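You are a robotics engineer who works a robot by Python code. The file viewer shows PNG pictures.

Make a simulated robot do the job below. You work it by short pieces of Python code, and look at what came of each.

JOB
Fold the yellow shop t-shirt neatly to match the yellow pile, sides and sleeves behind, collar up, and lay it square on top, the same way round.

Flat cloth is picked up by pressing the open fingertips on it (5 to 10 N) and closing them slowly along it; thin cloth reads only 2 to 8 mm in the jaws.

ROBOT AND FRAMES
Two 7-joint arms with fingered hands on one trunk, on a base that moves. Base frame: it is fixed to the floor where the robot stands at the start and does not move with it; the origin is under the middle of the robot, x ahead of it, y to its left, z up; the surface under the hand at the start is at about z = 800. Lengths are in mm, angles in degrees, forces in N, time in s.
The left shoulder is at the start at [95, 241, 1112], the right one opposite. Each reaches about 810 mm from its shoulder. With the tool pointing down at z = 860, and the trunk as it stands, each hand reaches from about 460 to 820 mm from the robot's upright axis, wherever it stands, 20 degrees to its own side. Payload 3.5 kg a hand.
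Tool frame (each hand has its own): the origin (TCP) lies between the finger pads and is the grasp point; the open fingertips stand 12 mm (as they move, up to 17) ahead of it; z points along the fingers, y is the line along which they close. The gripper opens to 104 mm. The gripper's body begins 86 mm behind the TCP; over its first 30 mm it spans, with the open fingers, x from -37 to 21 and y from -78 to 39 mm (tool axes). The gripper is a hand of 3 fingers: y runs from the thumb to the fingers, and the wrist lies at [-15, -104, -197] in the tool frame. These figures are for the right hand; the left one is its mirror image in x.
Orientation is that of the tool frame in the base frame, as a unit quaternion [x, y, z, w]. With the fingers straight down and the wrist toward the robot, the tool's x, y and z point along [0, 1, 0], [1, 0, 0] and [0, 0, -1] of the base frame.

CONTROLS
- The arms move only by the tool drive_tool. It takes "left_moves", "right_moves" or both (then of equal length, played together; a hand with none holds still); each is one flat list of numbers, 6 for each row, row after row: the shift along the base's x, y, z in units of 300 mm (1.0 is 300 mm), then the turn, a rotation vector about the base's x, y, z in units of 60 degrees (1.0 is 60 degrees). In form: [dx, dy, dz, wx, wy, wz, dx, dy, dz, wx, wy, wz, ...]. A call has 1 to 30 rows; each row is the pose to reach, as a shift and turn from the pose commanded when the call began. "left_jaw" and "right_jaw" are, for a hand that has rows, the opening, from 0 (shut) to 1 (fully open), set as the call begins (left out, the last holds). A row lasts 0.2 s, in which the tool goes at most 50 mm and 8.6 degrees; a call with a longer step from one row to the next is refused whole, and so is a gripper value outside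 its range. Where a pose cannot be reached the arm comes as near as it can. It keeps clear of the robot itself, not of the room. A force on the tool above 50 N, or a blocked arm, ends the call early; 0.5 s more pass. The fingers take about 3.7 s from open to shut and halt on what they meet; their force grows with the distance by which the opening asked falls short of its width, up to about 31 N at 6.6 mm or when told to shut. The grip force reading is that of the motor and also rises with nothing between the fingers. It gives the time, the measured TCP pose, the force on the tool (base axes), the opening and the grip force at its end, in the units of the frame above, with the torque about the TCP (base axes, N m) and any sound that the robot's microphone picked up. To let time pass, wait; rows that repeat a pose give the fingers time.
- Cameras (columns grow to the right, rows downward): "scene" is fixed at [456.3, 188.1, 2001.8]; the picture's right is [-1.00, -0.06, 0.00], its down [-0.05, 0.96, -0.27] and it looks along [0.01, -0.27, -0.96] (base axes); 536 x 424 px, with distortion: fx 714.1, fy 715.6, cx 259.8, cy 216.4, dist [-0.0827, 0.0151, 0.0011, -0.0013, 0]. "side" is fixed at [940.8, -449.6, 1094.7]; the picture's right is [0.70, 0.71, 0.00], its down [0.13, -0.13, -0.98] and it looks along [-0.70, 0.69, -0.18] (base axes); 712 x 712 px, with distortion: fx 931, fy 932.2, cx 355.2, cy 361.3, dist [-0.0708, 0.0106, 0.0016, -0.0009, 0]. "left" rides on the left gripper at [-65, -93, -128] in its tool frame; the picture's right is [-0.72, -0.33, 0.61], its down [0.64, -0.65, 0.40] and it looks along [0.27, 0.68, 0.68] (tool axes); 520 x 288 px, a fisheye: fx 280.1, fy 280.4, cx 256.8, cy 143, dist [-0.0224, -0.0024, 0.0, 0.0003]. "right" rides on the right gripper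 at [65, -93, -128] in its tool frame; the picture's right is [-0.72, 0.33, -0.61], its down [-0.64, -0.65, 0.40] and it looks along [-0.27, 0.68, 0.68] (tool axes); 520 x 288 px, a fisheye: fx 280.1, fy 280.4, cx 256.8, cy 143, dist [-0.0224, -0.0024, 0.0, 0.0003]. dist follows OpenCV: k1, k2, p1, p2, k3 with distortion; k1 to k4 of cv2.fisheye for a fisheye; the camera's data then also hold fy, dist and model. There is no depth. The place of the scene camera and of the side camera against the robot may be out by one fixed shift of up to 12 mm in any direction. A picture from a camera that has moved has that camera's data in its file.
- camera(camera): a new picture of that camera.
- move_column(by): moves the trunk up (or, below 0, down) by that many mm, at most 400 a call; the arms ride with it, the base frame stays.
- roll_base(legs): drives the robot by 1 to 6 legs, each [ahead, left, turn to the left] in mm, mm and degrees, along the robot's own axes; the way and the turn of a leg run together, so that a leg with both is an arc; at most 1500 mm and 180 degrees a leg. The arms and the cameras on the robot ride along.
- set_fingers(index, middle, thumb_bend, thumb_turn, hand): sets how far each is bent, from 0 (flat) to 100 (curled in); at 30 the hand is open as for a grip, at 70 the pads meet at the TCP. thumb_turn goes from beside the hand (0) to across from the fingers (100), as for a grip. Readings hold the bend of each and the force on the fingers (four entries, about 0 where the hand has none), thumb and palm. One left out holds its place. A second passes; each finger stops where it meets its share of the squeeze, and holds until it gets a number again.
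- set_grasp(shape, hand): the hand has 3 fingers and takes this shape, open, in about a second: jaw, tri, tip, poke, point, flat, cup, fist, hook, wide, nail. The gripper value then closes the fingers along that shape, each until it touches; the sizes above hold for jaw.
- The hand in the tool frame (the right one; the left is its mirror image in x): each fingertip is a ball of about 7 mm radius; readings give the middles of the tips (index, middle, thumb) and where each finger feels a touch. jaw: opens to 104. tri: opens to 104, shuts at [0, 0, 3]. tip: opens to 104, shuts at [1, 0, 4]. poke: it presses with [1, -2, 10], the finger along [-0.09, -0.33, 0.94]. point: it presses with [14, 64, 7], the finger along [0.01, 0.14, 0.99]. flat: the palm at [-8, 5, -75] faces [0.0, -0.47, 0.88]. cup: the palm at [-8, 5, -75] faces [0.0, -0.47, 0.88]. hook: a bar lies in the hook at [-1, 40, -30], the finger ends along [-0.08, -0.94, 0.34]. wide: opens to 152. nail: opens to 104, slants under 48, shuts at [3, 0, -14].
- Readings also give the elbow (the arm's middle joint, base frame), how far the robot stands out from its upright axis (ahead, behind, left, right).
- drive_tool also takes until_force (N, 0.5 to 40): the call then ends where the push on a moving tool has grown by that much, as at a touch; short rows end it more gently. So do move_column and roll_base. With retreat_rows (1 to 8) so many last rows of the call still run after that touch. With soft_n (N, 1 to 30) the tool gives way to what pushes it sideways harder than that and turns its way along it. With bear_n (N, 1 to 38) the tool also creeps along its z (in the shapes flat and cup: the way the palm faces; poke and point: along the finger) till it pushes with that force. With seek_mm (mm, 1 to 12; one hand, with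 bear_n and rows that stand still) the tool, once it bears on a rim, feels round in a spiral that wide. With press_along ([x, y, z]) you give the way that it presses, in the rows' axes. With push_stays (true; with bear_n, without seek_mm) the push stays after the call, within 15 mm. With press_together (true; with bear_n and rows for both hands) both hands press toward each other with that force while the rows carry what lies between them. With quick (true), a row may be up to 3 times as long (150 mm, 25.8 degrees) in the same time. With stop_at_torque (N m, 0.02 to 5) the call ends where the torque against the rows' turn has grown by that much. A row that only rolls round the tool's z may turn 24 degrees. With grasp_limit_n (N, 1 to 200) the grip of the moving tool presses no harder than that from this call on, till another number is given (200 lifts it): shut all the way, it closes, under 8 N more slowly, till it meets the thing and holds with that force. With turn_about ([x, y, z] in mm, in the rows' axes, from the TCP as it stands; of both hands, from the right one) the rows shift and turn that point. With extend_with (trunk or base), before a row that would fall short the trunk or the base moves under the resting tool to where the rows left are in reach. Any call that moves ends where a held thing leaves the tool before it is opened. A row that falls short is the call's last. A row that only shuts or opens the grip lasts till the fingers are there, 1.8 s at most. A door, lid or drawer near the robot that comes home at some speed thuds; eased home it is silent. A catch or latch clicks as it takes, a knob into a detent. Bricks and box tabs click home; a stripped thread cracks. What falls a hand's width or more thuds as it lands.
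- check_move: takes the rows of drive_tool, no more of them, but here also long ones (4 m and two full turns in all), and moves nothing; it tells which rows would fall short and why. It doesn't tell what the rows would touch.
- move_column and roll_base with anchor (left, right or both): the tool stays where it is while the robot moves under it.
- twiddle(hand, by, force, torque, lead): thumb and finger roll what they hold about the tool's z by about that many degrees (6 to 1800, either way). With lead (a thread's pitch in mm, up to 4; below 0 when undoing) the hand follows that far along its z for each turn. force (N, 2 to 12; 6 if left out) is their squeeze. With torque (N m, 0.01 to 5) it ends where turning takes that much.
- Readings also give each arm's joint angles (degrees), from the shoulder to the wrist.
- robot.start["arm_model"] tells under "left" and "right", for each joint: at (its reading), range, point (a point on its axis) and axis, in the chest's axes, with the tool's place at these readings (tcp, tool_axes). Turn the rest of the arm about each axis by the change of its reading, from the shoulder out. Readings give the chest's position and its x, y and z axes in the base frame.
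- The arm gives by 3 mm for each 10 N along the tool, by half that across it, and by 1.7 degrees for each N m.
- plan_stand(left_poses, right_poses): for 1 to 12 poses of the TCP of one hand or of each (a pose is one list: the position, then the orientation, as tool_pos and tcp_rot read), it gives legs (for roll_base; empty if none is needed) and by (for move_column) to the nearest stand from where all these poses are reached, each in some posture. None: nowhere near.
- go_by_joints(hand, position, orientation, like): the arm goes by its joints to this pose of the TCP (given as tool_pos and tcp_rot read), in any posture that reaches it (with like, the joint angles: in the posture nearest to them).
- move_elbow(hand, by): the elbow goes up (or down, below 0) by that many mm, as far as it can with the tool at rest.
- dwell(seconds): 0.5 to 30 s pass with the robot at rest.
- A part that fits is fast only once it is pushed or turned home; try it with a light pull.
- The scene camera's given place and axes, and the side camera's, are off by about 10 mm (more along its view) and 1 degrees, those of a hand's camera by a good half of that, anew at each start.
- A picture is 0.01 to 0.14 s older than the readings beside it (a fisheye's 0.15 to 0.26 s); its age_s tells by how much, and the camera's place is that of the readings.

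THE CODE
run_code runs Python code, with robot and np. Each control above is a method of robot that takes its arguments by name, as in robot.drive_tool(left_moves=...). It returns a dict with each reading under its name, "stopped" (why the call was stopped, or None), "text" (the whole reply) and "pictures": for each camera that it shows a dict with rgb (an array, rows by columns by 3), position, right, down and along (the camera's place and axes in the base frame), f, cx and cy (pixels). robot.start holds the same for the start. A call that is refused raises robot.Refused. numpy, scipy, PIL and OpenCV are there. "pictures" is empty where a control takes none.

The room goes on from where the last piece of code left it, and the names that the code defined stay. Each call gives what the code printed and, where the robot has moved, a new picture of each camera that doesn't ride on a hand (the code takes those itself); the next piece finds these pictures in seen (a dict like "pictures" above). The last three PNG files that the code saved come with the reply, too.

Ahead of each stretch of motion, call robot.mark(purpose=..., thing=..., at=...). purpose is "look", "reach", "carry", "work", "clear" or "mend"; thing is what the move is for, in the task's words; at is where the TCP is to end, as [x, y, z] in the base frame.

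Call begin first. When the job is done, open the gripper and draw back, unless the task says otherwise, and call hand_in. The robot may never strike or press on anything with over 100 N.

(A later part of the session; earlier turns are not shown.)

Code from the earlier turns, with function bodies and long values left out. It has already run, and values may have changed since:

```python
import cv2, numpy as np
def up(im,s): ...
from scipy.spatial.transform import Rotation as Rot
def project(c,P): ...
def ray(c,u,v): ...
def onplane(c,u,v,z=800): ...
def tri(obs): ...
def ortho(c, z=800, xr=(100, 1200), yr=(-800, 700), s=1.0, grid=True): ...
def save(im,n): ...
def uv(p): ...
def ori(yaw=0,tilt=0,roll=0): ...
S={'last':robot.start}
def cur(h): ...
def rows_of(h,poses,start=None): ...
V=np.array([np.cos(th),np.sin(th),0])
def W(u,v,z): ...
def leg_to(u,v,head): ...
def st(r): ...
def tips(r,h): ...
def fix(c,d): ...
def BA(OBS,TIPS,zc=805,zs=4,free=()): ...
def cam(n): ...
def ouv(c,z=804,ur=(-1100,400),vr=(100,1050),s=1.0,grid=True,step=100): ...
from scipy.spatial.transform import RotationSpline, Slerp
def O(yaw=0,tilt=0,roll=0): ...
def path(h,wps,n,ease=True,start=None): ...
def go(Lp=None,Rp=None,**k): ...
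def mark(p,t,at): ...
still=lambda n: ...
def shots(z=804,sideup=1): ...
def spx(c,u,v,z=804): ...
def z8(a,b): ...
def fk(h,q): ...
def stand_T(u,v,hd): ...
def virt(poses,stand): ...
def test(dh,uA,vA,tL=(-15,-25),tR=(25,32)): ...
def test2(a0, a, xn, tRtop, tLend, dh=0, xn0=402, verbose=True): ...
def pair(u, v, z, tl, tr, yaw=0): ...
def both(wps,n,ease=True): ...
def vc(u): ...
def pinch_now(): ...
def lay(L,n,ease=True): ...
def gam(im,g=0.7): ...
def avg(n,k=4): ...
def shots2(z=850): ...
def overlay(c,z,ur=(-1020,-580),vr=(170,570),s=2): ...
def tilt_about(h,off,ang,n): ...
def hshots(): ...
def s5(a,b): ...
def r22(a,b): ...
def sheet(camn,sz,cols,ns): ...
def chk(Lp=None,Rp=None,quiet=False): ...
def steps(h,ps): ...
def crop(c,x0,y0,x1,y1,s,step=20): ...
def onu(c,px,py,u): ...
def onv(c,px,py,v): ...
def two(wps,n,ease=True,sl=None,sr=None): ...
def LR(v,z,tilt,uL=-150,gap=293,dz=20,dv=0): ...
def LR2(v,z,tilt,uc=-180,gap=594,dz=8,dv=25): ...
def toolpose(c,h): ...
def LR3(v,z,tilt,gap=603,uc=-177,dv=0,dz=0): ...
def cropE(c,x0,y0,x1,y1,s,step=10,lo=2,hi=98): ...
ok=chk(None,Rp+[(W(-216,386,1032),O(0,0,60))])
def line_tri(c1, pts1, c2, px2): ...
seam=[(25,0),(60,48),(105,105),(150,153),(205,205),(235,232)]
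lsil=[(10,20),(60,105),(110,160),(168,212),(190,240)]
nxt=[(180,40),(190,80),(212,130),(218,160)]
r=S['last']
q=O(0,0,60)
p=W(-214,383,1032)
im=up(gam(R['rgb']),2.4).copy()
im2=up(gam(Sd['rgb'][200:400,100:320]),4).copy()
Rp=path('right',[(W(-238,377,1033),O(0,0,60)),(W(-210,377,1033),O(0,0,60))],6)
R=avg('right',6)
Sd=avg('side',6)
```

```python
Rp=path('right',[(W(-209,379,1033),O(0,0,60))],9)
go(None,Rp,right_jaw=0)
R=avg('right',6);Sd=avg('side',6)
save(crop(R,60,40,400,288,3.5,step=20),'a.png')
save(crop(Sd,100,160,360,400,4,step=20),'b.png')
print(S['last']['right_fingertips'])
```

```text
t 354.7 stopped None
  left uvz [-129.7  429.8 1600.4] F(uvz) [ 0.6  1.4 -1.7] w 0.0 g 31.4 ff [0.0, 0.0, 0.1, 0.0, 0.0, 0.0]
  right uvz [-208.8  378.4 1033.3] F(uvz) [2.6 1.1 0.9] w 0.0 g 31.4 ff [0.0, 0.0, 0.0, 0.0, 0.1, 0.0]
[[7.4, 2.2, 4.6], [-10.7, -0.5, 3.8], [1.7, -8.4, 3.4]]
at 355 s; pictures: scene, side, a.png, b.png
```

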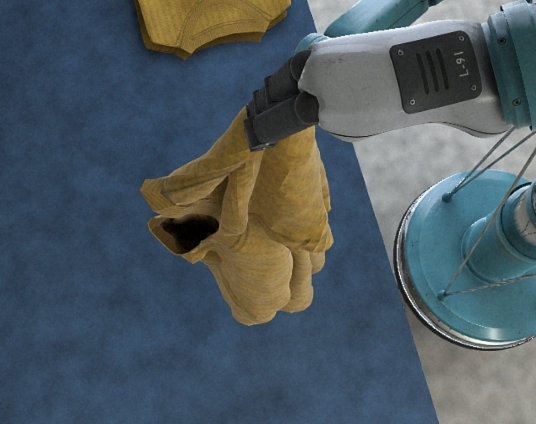

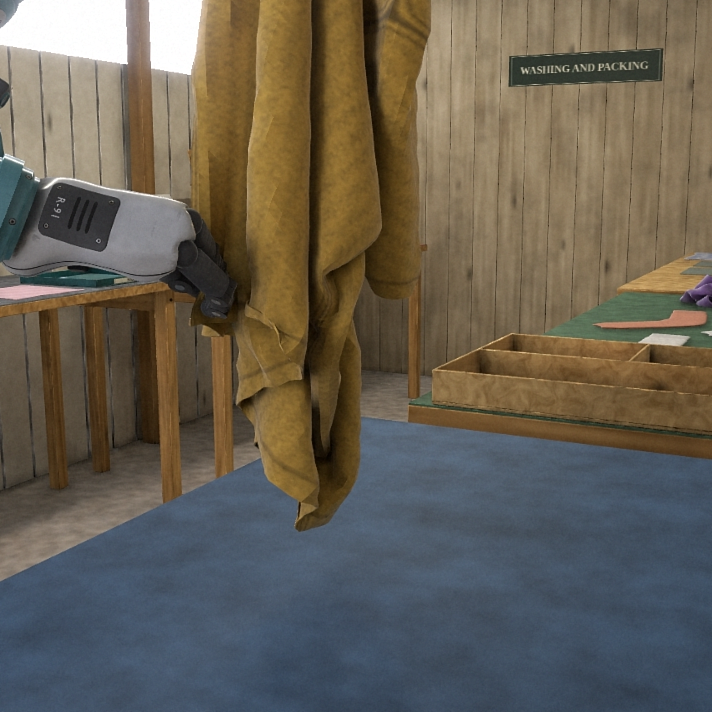

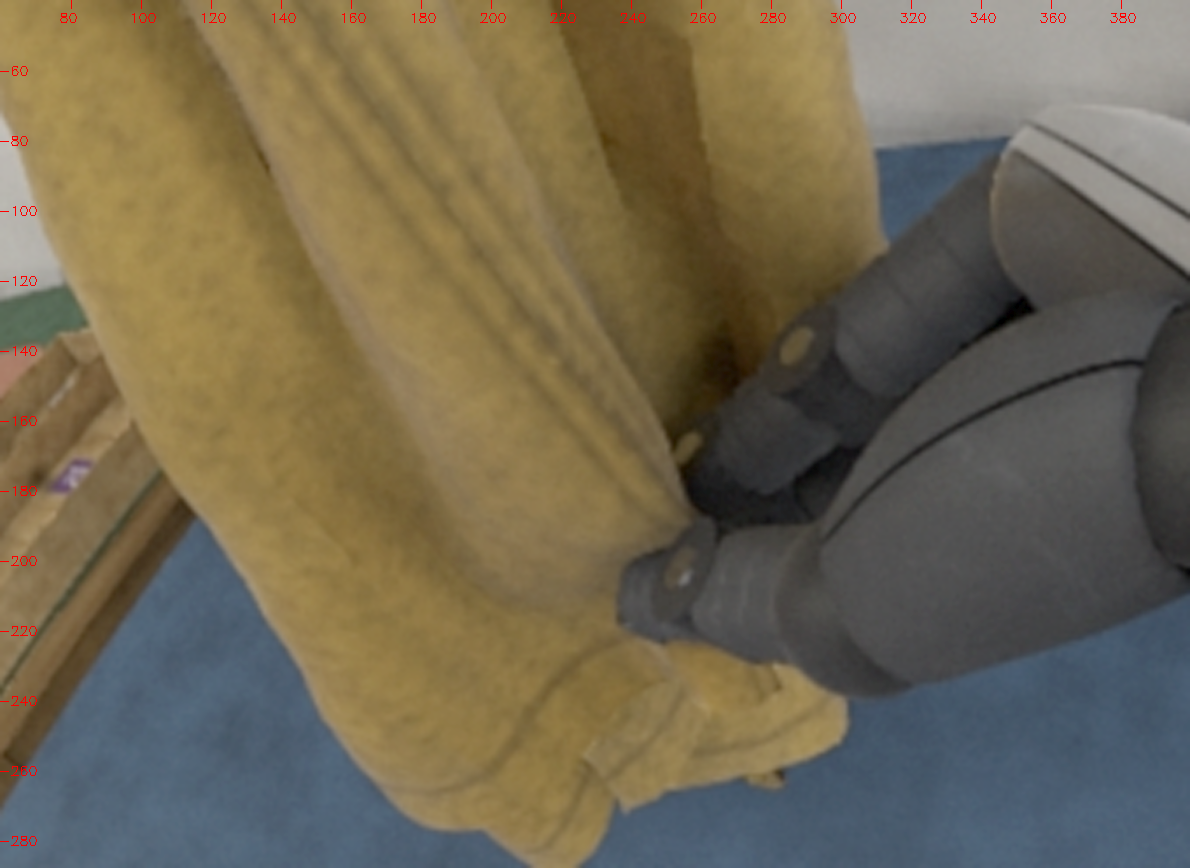

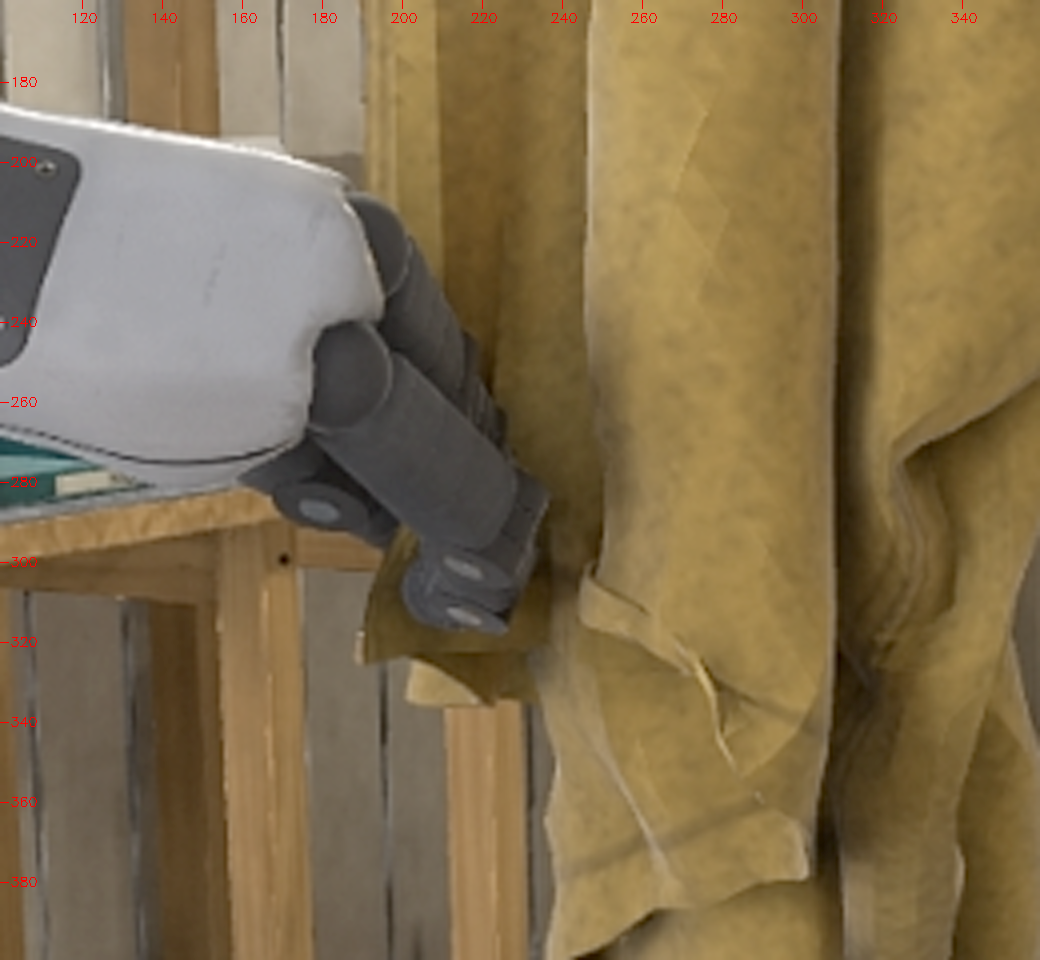

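```python
def spread(Lend,Rend,n,sag=12):
    pl,ql=cur('left');pr,qr=cur('right')
    d0=pr-pl;d1=Rend[0]-Lend[0];l0,l1=np.linalg.norm(d0),np.linalg.norm(d1)
    ax=np.cross(d0,d1);ang=np.arccos(d0@d1/l0/l1);ax/=np.linalg.norm(ax)
    s=np.arange(1,n+1)/n;s=0.5*s+0.5*(3*s**2-2*s**3)
    SL=Slerp([0,1],Rot.concatenate([ql,Lend[1]]));SR=Slerp([0,1],Rot.concatenate([qr,Rend[1]]))
    Lp=[];Rp=[]
    for t in s:
        t=min(t,1.0)
        p=pl+(Lend[0]-pl)*t;p[2]=pl[2]+(Lend[0][2]-pl[2])*t**2
        d=Rot.from_rotvec(ax*ang*t).apply(d0/l0)*(l0+(l1-l0)*t-sag*np.sin(np.pi*t))
        Lp.append((p,SL(t)));Rp.append((p+d,SR(t)))
    return Lp,Rp
Le=(W(108,268,1520),O(0,35,-8));Re=(W(-468,285,1540),O(0,35,-3))
Lp,Rp=spread(Le,Re,26)
print(np.linalg.norm(Le[0]-Re[0]),steps('left',Lp),steps('right',Rp));print([uv(p[0]).round().tolist() for p in Rp[::4]])
print(chk(Lp,Rp))
```

```text
576.5977800859105 (np.float64(14.4), np.float64(0.4)) (np.float64(30.4), np.float64(3.4))
[[-222.0, 376.0, 1037.0], [-291.0, 361.0, 1065.0], [-373.0, 344.0, 1126.0], [-443.0, 326.0, 1219.0], [-483.0, 310.0, 1331.0], [-488.0, 297.0, 1441.0], [-473.0, 287.0, 1525.0]]
   every row is in reach
True
at 355 s; pictures: scene, side
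```

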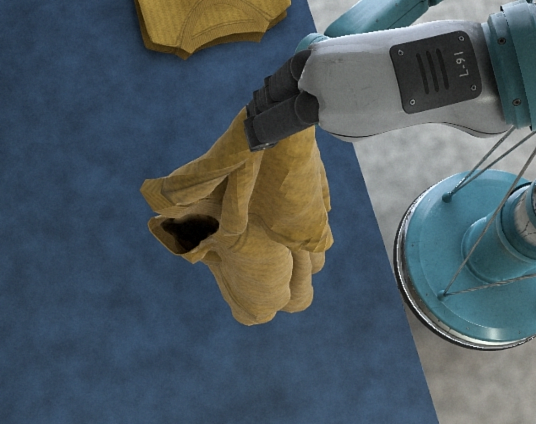

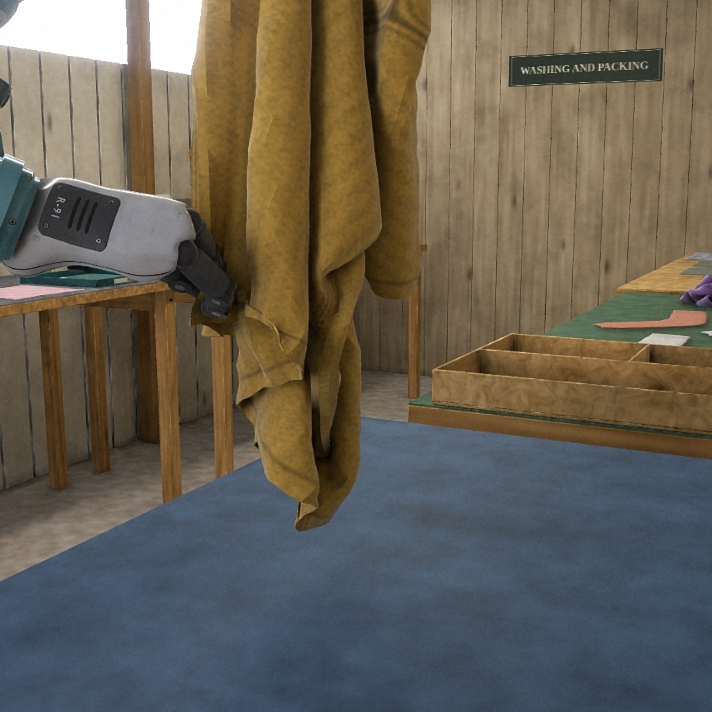

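```python
mark('mend','yellow t-shirt: spread it by its far side',Re[0])
go(Lp,Rp)
P68={n:avg(n,3) for n in ('scene','side','left','right')}
save(gam(np.vstack([up(P68['left']['rgb'],2.2),up(P68['right']['rgb'],2.2)])),'h.png')
```

```text
t 360.5 stopped None
  left uvz [ 108.2  268.3 1519.9] F(uvz) [-0.5  1.9 -0.9] w 0.0 g 30.8 ff [0.0, 0.0, 0.0, 0.1, 0.1, 0.0]
  right uvz [-467.8  285.3 1540.8] F(uvz) [ 2.2  1.4 -3.3] w 0.0 g 30.1 ff [0.1, 0.1, 0.0, 0.1, 0.0, 0.0]
at 362 s; pictures: scene, side, h.png
```

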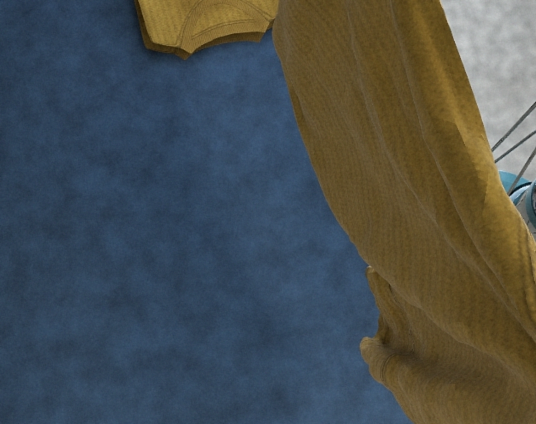

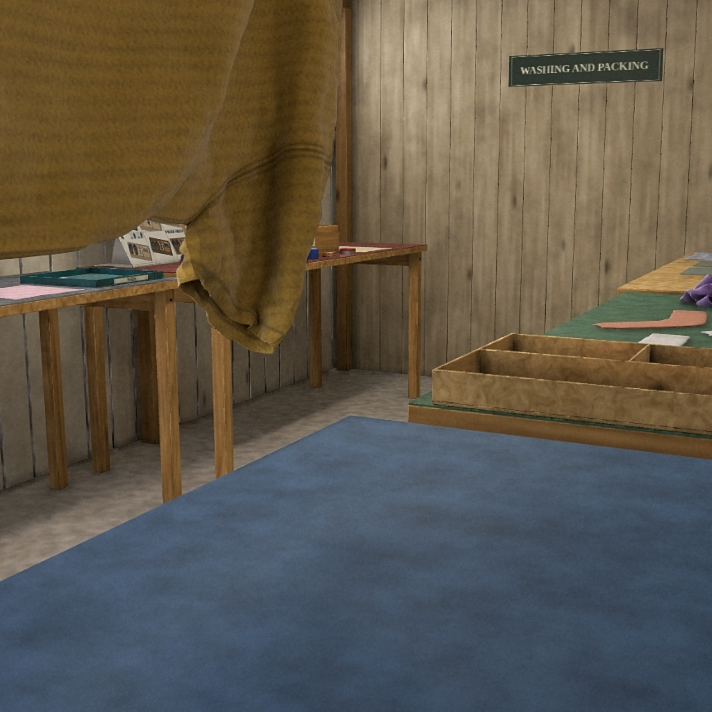

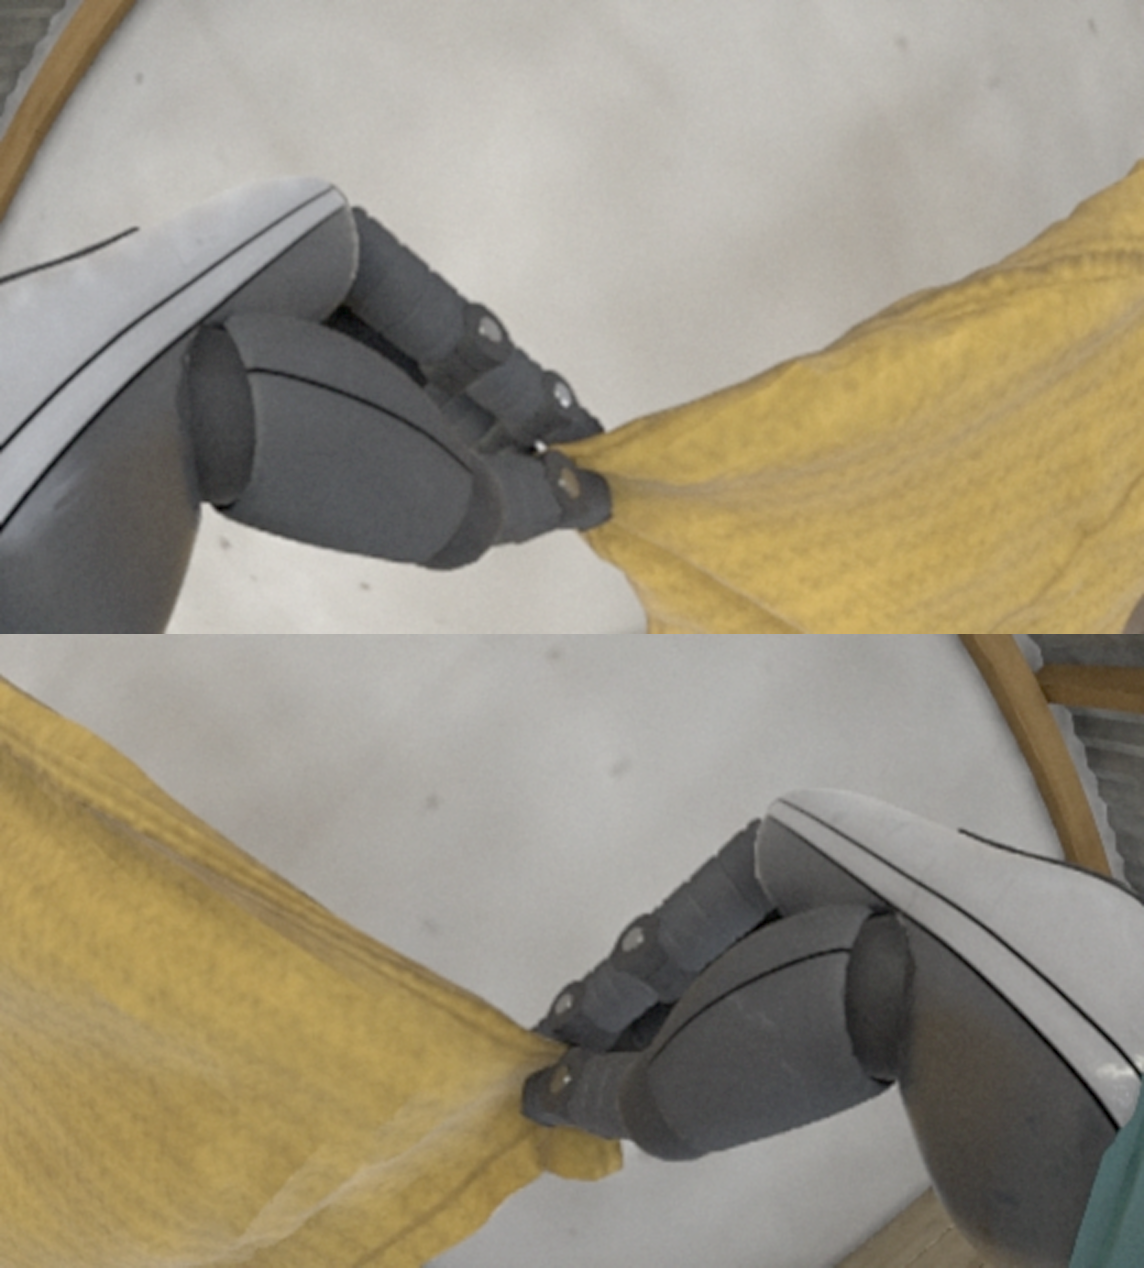

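```python
Sd=avg('side',8)
save(cropE(Sd,0,0,380,380,3,step=20,lo=1,hi=90),'a.png')
save(gam(up(P68['scene']['rgb'],2),0.55),'b.png')
def onv(c,px,py,v):
    d=ray(c,px,py);k=(v-c['position']@V)/(d@V);return uv(c['position']+d*k)
for px in [(0,258),(100,243),(185,222),(270,352),(180,280),(335,150)]: print(px,onv(Sd,*px,285))
```

```text
(0, 258) [-305.5  285.  1058.8]
(100, 243) [-211.8  285.  1062.9]
(185, 222) [-110.1  285.  1074.1]
(270, 352) [ 15.8 285.  946.1]
(180, 280) [-119.4  285.  1027.5]
(335, 150) [ 151.7  285.  1140. ]
at 362 s; pictures: a.png, b.png
```

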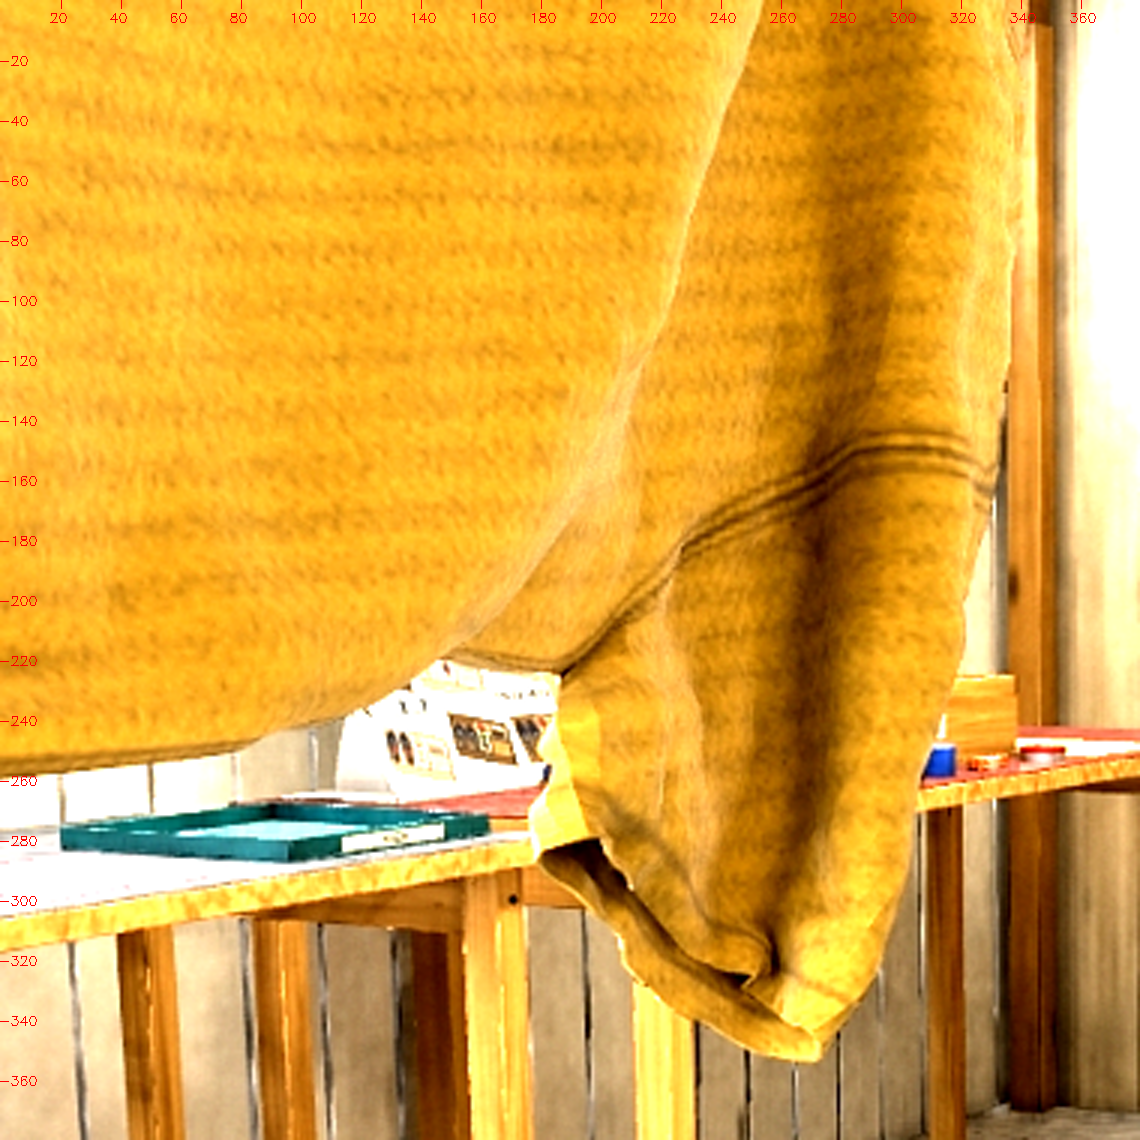

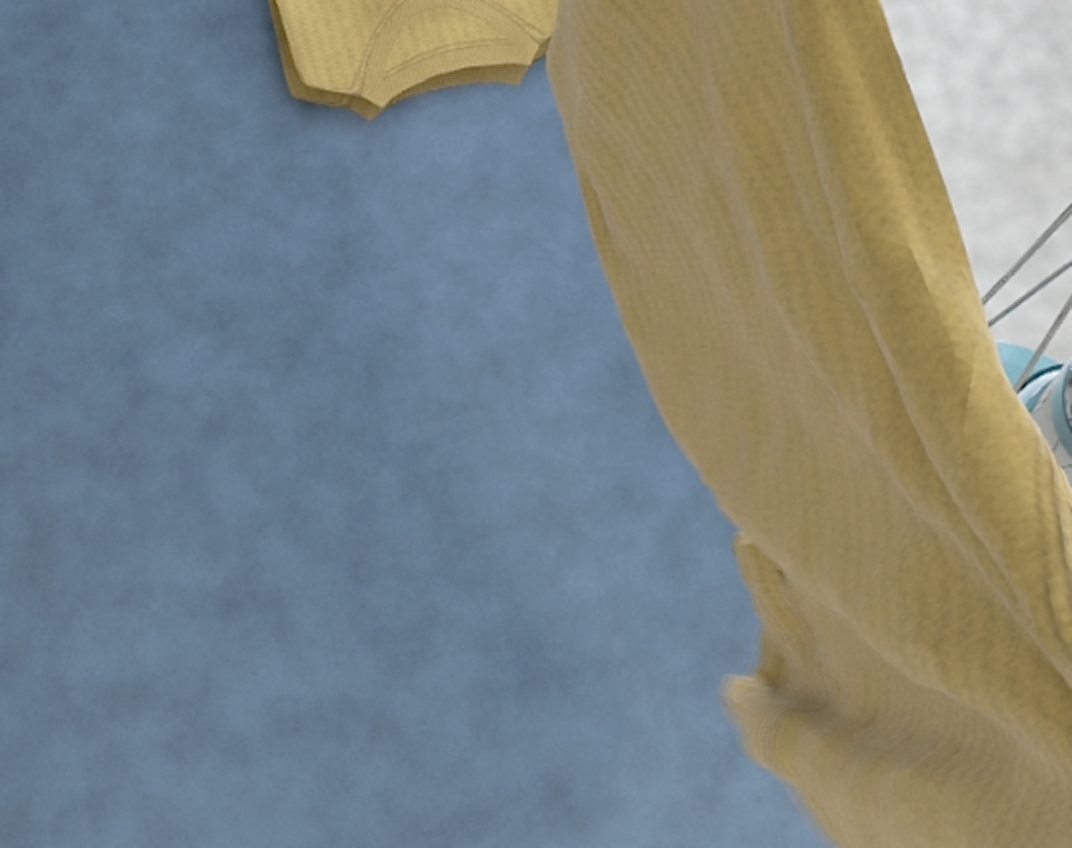

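```python
mark('mend','yellow t-shirt: lay it face up',W(-468,610,888))
st(robot.move_column(by=-220))
def LR4(v,z,tilt,uc=-180,gap=578,dz=20,dv=5):
    return (W(uc+gap/2,v,z),O(0,tilt,-8)),(W(uc-gap/2,v+dv,z+dz),O(0,tilt,0))
Lp,Rp=two([LR4(330,1262,35,dv=12),LR4(515,1205,35),LR4(600,1050,28)],22)
print(steps('left',Lp),steps('right',Rp))
L2,R2=two([LR4(603,868,15)],10,sl=Lp[-1],sr=Rp[-1])
if chk(Lp,Rp) and chk(Lp[::2]+L2,Rp[::2]+R2):
    go(Lp,Rp)
    P69={n:avg(n,3) for n in ('scene','side')}
    save(gam(ouv(P69['scene'],z=804,ur=(-700,250),vr=(120,720),s=1.3,step=50)),'a.png')
```

```text
t 365.6 stopped None
  left uvz [ 107.7  267.4 1300.6] F(uvz) [-0.3  2.2 -0.7] w 0.0 g 30.7 ff [0.0, 0.0, 0.1, 0.1, 0.0, 0.1]
  right uvz [-468.1  284.4 1320.8] F(uvz) [ 2.5  1.6 -2.8] w 0.0 g 30.0 ff [0.1, 0.0, 0.0, 0.0, 0.0, 0.0]
(np.float64(26.5), np.float64(1.0)) (np.float64(25.8), np.float64(0.9))
   every row is in reach
   every row is in reach
t 371.0 stopped None
  left uvz [ 109.5  600.6 1049.7] F(uvz) [-0.7  1.9 -0.3] w 0.0 g 31.4 ff [0.0, 0.1, 0.0, 0.0, 0.0, 0.0]
  right uvz [-468.9  606.2 1069.3] F(uvz) [ 1.6  0.8 -2. ] w 0.0 g 30.9 ff [0.0, 0.0, 0.1, 0.0, 0.0, 0.0]
at 372 s; pictures: scene, side, a.png
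```

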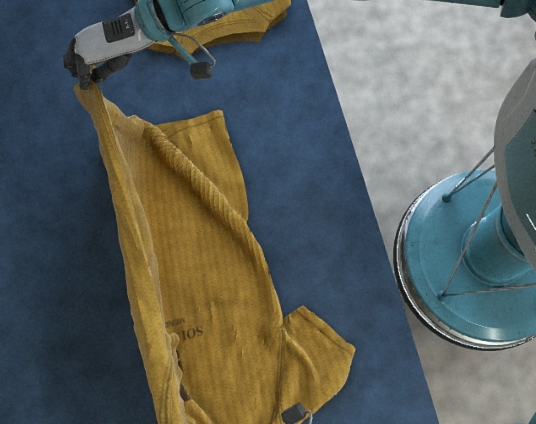

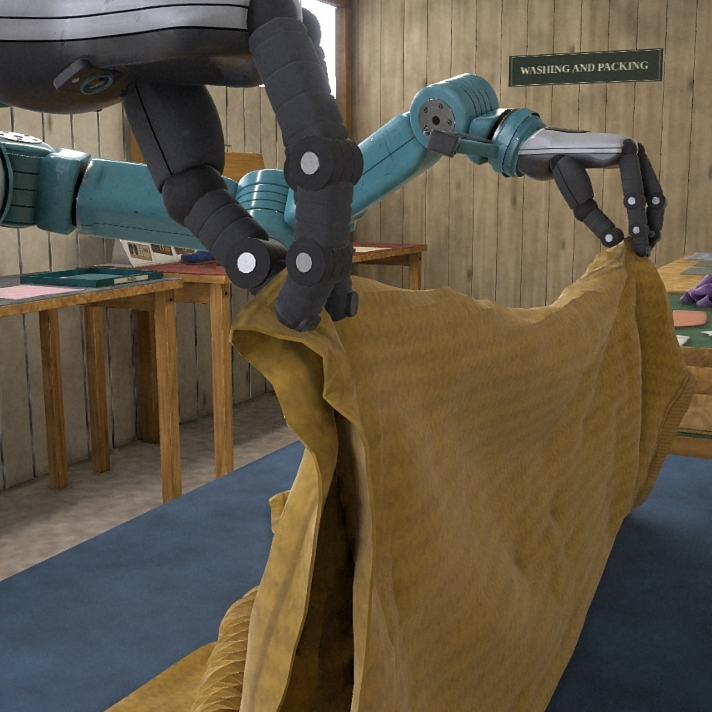

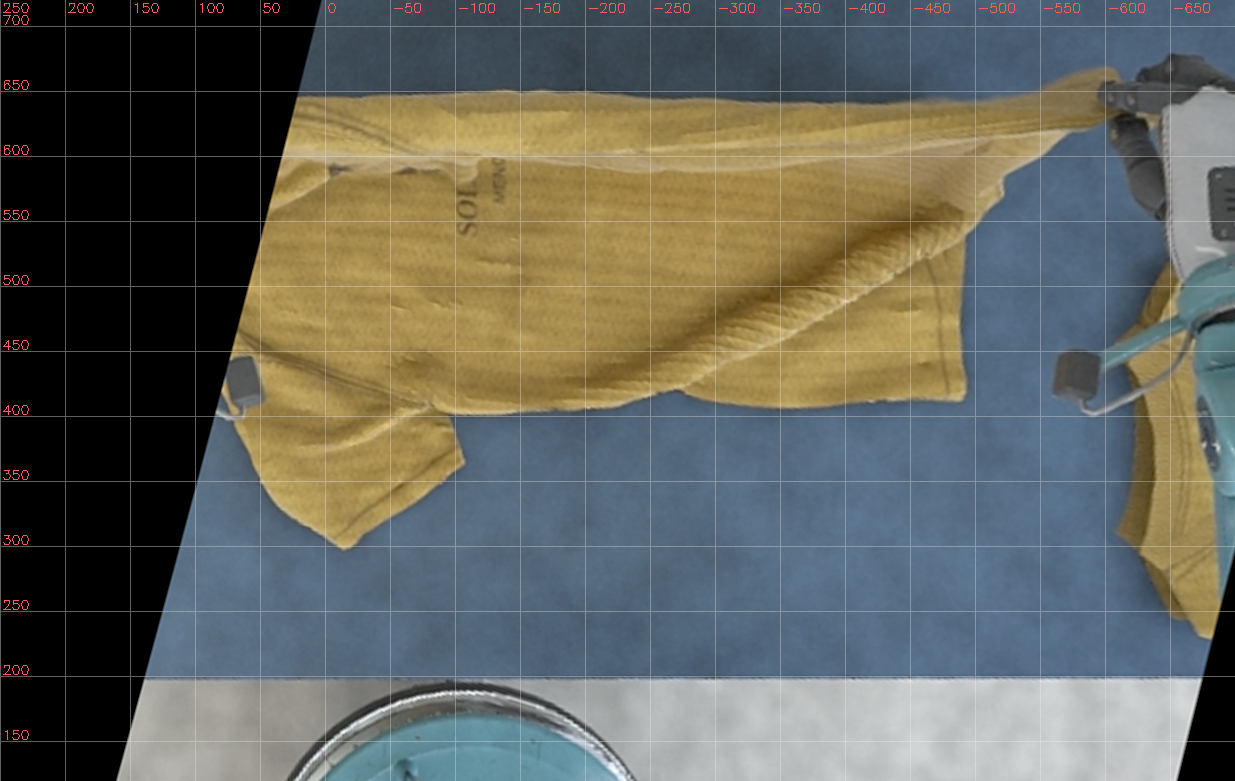

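```python
Lp,Rp=two([LR4(500,1205,35,gap=584),LR4(390,1305,35,gap=588),LR4(262,1335,35,gap=588)],18)
print(steps('left',Lp),steps('right',Rp))
if chk(Lp,Rp):
    mark('mend','yellow t-shirt: lift the pleat out',Rp[-1][0])
    go(Lp,Rp)
    P70={n:avg(n,3) for n in ('scene','side','left','right')}
    save(gam(np.vstack([up(P70['left']['rgb'],2.2),up(P70['right']['rgb'],2.2)])),'h.png')
```

```text
(np.float64(33.9), np.float64(1.2)) (np.float64(33.9), np.float64(1.1))
   every row is in reach
t 376.3 stopped None
  left uvz [ 113.7  262.3 1334.7] F(uvz) [-0.5  1.5 -1.2] w 0.0 g 30.7 ff [0.0, 0.0, 0.0, 0.1, 0.1, 0.1]
  right uvz [-474.   267.1 1354.6] F(uvz) [ 2.6  1.2 -3.4] w 0.0 g 30.7 ff [0.1, 0.1, 0.0, 0.0, 0.1, 0.1]
at 378 s; pictures: scene, side, h.png
```

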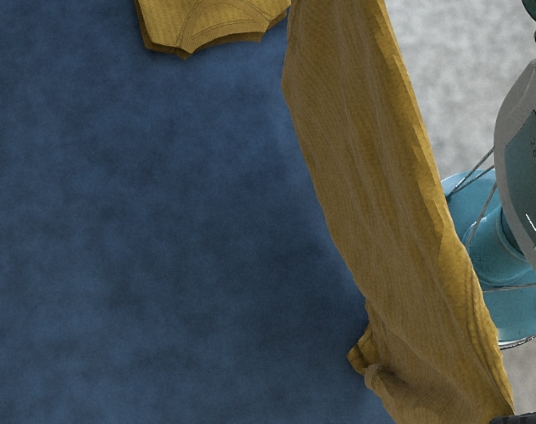

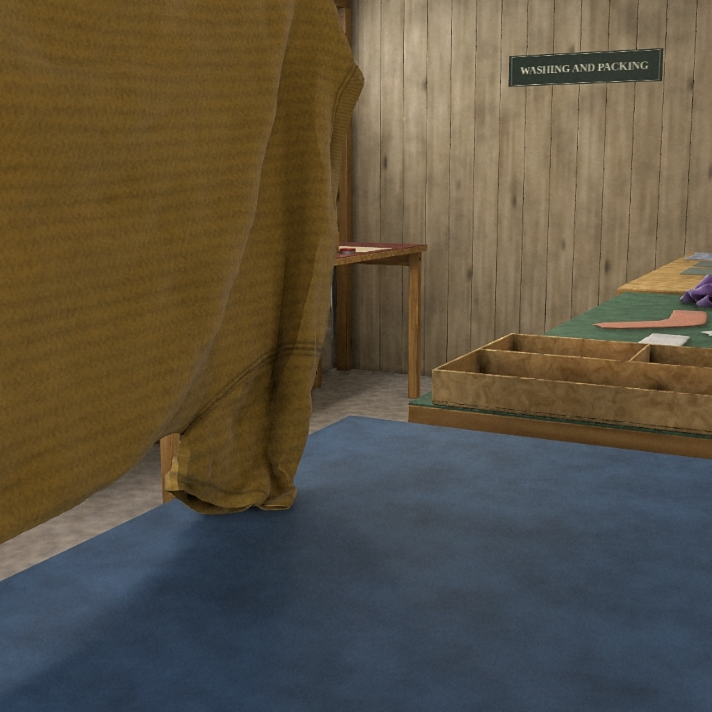

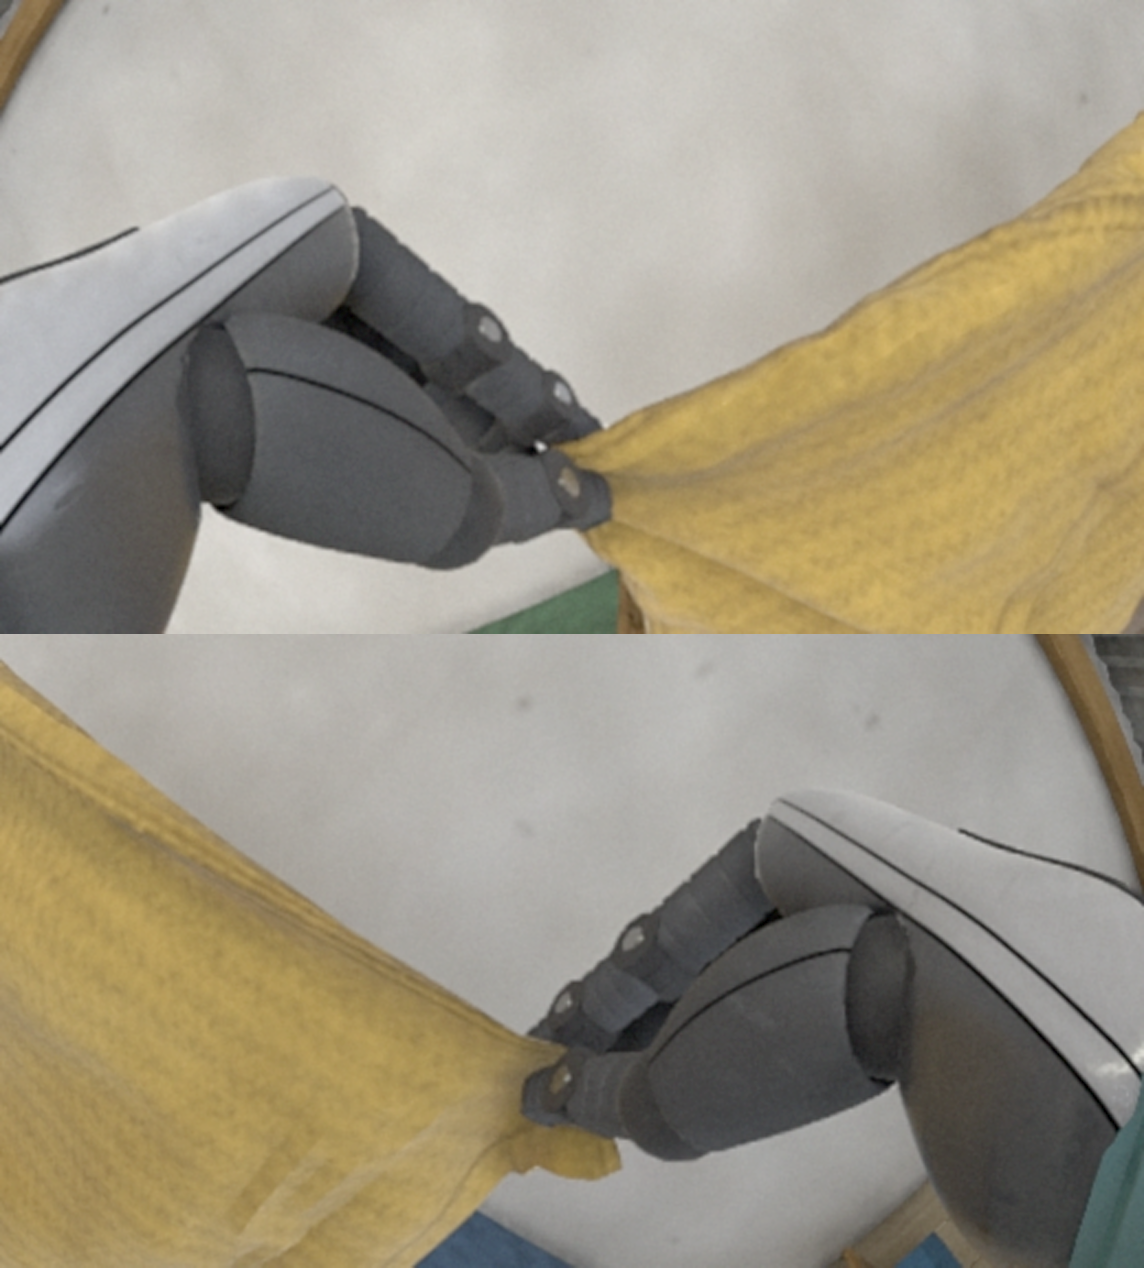

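```python
Lp,Rp=two([LR4(292,1272,35,gap=590,dz=24),LR4(450,1145,33,gap=592,dz=26),LR4(606,1020,25,gap=592,dz=26)],22)
print(steps('left',Lp),steps('right',Rp))
if chk(Lp,Rp):
    mark('mend','yellow t-shirt: lay it face up',W(-476,611,888))
    go(Lp,Rp)
    P71={n:avg(n,3) for n in ('scene','side')}
    save(gam(ouv(P71['scene'],z=804,ur=(-700,250),vr=(120,720),s=1.3,step=50)),'a.png')
```

```text
(np.float64(27.8), np.float64(1.0)) (np.float64(27.4), np.float64(1.0))
   every row is in reach
t 383.8 stopped None
  left uvz [ 115.6  605.2 1019.8] F(uvz) [-1.   1.1 -0.9] w 0.0 g 30.8 ff [0.1, 0.1, 0.0, 0.0, 0.1, 0.0]
  right uvz [-476.1  610.5 1046.2] F(uvz) [ 1.6  0.6 -2.1] w 0.0 g 31.1 ff [0.0, 0.1, 0.0, 0.1, 0.0, 0.0]
at 385 s; pictures: scene, side, a.png
```

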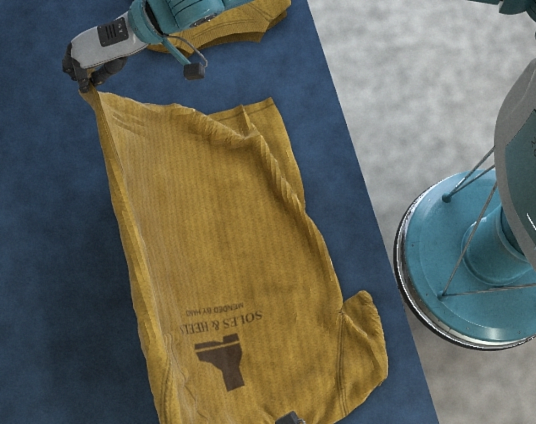

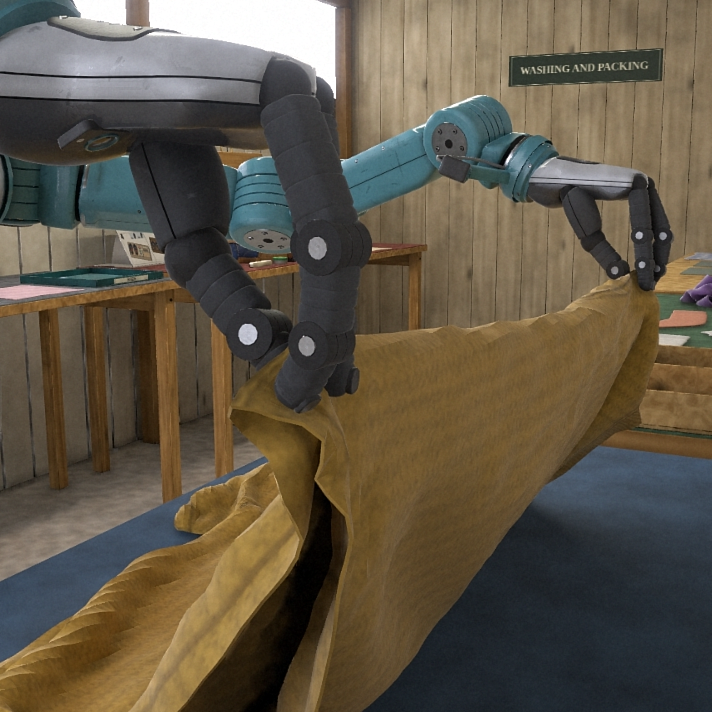

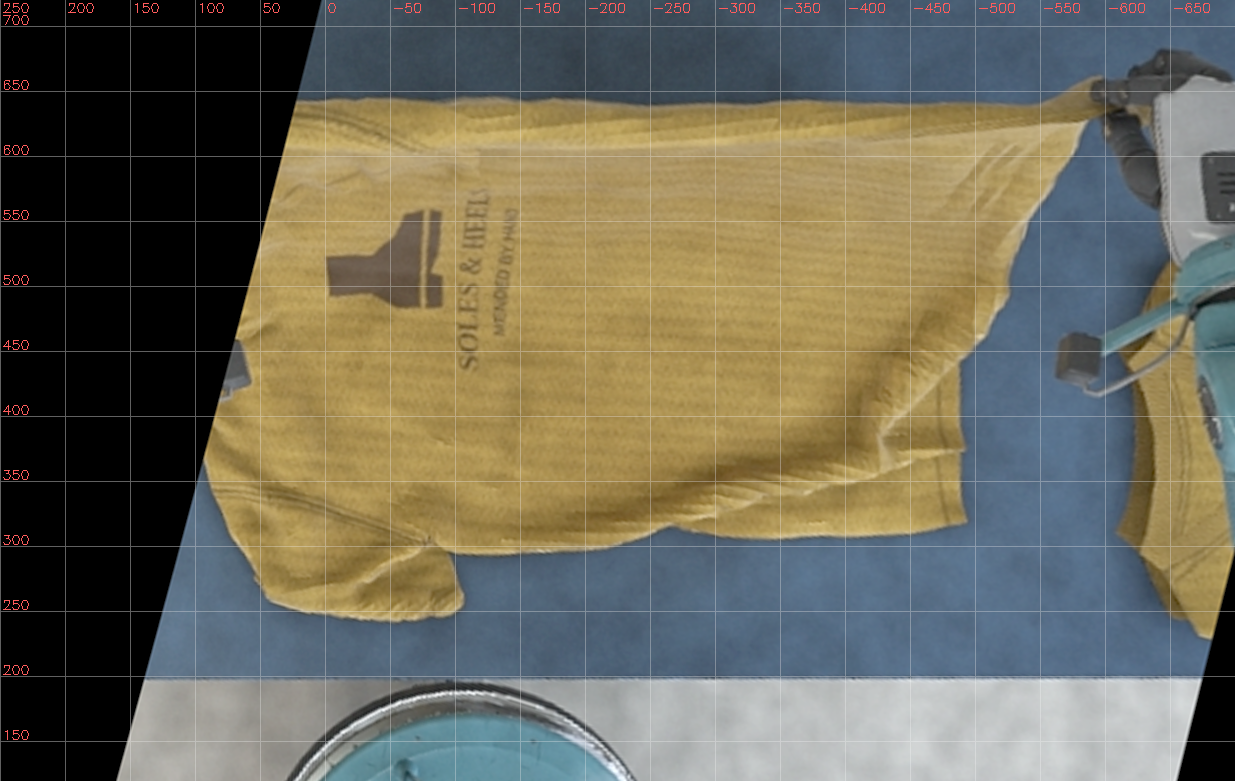

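```python
x,y,h=S['last']['robot x, y, heading'];print(uv(np.array([x,y,0])),h)
for vb in (-70,-45,-25):
  for tilt in (25,40):
    for vv in (790,815,835):
        wp=[LR4(700,935,tilt,gap=592,dz=15),LR4(vv-30,860,tilt,gap=592,dz=5,dv=20),LR4(vv,835,tilt,gap=592,dz=0,dv=28)]
        Lv=virt([w[0] for w in wp],(-183,vb,17.7));Rv=virt([w[1] for w in wp],(-183,vb,17.7))
        print(vb,tilt,vv,chk(Lv,Rv,quiet=True))
```

```text
[-183.8 -194.9    0. ] 17.7
-70 25 790 False
-70 25 815 False
-70 25 835 False
-70 40 790 False
-70 40 815 False
-70 40 835 False
-45 25 790 False
-45 25 815 False
-45 25 835 False
-45 40 790 False
-45 40 815 False
-45 40 835 False
-25 25 790 False
-25 25 815 False
-25 25 835 False
-25 40 790 True
-25 40 815 False
-25 40 835 False
at 385 s; pictures: scene, side
```

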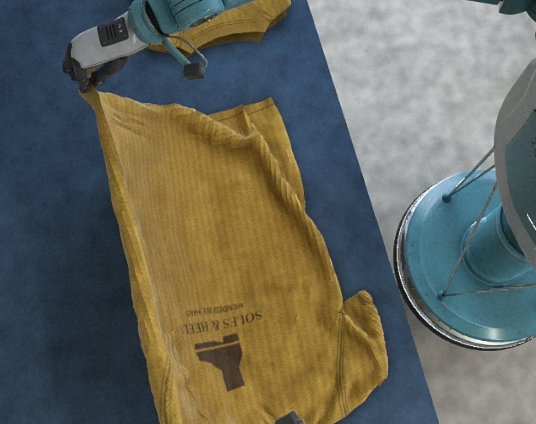

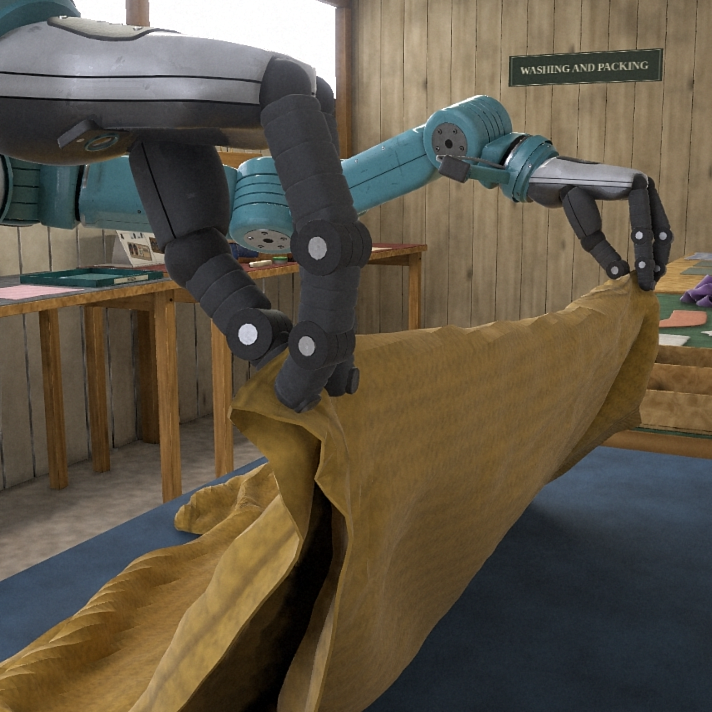

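```python
names=[k for k in globals() if k[0]=='P' and k[1:].isdigit()]
names.sort(key=lambda k:int(k[1:]))
for k in names:
    P=globals()[k]
    print(k,list(P.keys()) if isinstance(P,dict) else type(P),end='; ')
def sheet(keys,camn,cols,s):
    ims=[]
    for k in keys:
        P=globals()[k]
        if isinstance(P,dict) and camn in P:
            im=gam(cv2.resize(P[camn]['rgb'],None,fx=s,fy=s,interpolation=cv2.INTER_AREA)).copy();cv2.putText(im,k,(4,18),0,0.6,(255,0,0),2);ims.append(im)
    while len(ims)%cols: ims.append(np.zeros_like(ims[0]))
    return np.vstack([np.hstack(ims[i:i+cols]) for i in range(0,len(ims),cols)])
save(sheet(names[:30],'scene',6,0.5),'a.png')
save(sheet(names[:30],'side',6,0.37),'b.png')
```

```text
P0 ['scene', 'right', 'left', 'side']; P1 ['scene', 'side', 'left', 'right']; P2 ['scene', 'side', 'left', 'right']; P3 ['scene', 'side', 'left', 'right']; P4 ['scene', 'side', 'left', 'right']; P5 ['scene', 'side', 'left', 'right']; P6 ['scene', 'side', 'left', 'right']; P7 ['scene', 'side', 'left', 'right']; P8 ['scene', 'side', 'left', 'right']; P9 ['scene', 'side', 'left', 'right']; P10 ['scene', 'side', 'left', 'right']; P11 ['scene', 'side', 'left', 'right']; P12 ['scene', 'side', 'left', 'right']; P13 ['scene', 'side', 'left', 'right']; P14 ['scene', 'side', 'left', 'right']; P15 ['scene', 'side', 'left', 'right']; P16 ['scene', 'side', 'left', 'right']; P17 ['scene', 'side', 'left', 'right']; P18 ['scene', 'side', 'left', 'right']; P19 ['scene', 'left', 'right']; P20 ['scene', 'left', 'right']; P21 ['scene', 'left', 'right']; P22 ['scene', 'left', 'right']; P23 ['scene', 'left', 'right']; P24 ['scene', 'left', 'right']; P25 ['scene', 'left', 'right']; P26 ['scene', 'left', 'right']; P27 ['scene', 'left', 'right']; P28 ['scene', 'left',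 'right']; P29 ['scene', 'left', 'right']; P30 ['scene', 'left', 'right']; P31 ['scene', 'left', 'right']; P32 ['scene', 'left', 'right']; P33 ['scene', 'side', 'left', 'right']; P34 ['scene', 'side', 'left', 'right']; P35 ['scene', 'side', 'left', 'right']; P36 ['scene', 'side', 'left', 'right']; P37 ['scene', 'side', 'left', 'right']; P38 ['scene', 'side', 'left', 'right']; P39 ['side', 'right']; P40 ['side', 'right']; P41 ['side', 'right']; P42 ['scene', 'side', 'left', 'right']; P43 ['scene', 'side', 'left', 'right']; P44 ['scene', 'side', 'left', 'right']; P45 ['side', 'right']; P46 ['scene', 'side', 'left', 'right']; P47 ['scene', 'side', 'left', 'right']; P48 ['left']; P49 ['scene', 'side', 'left', 'right']; P50 ['scene', 'side', 'left', 'right']; P51 ['scene', 'side']; P52 ['scene', 'side']; P53 ['scene', 'side', 'left', 'right']; P54 ['scene', 'side', 'left', 'right']; P55 ['scene', 'side', 'left', 'right']; P56 ['scene', 'side', 'left', 'right']; P57 ['scene', 'side', 'left', 'right']; P58 ['position', 'right', 'down', 'along', 'f', 'cx', 'cy', 'fy', 'dist', 'model', 'age_s', 'rgb']; P59 ['scene', 'side', 'left', 'right']; P60 ['right', 'scene']; P61 ['right', 'scene']; P62 ['right', 'scene']; P63 ['scene', 'side', 'left', 'right']; P64 ['side', 'right']; P65 ['side', 'right']; P66 ['side', 'right']; P67 ['scene', 'side', 'left', 'right']; P68 ['scene', 'side', 'left', 'right']; P69 ['scene', 'side']; P70 ['scene', 'side', 'left', 'right']; P71 ['scene', 'side'];
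at 385 s; pictures: a.png, b.png
```

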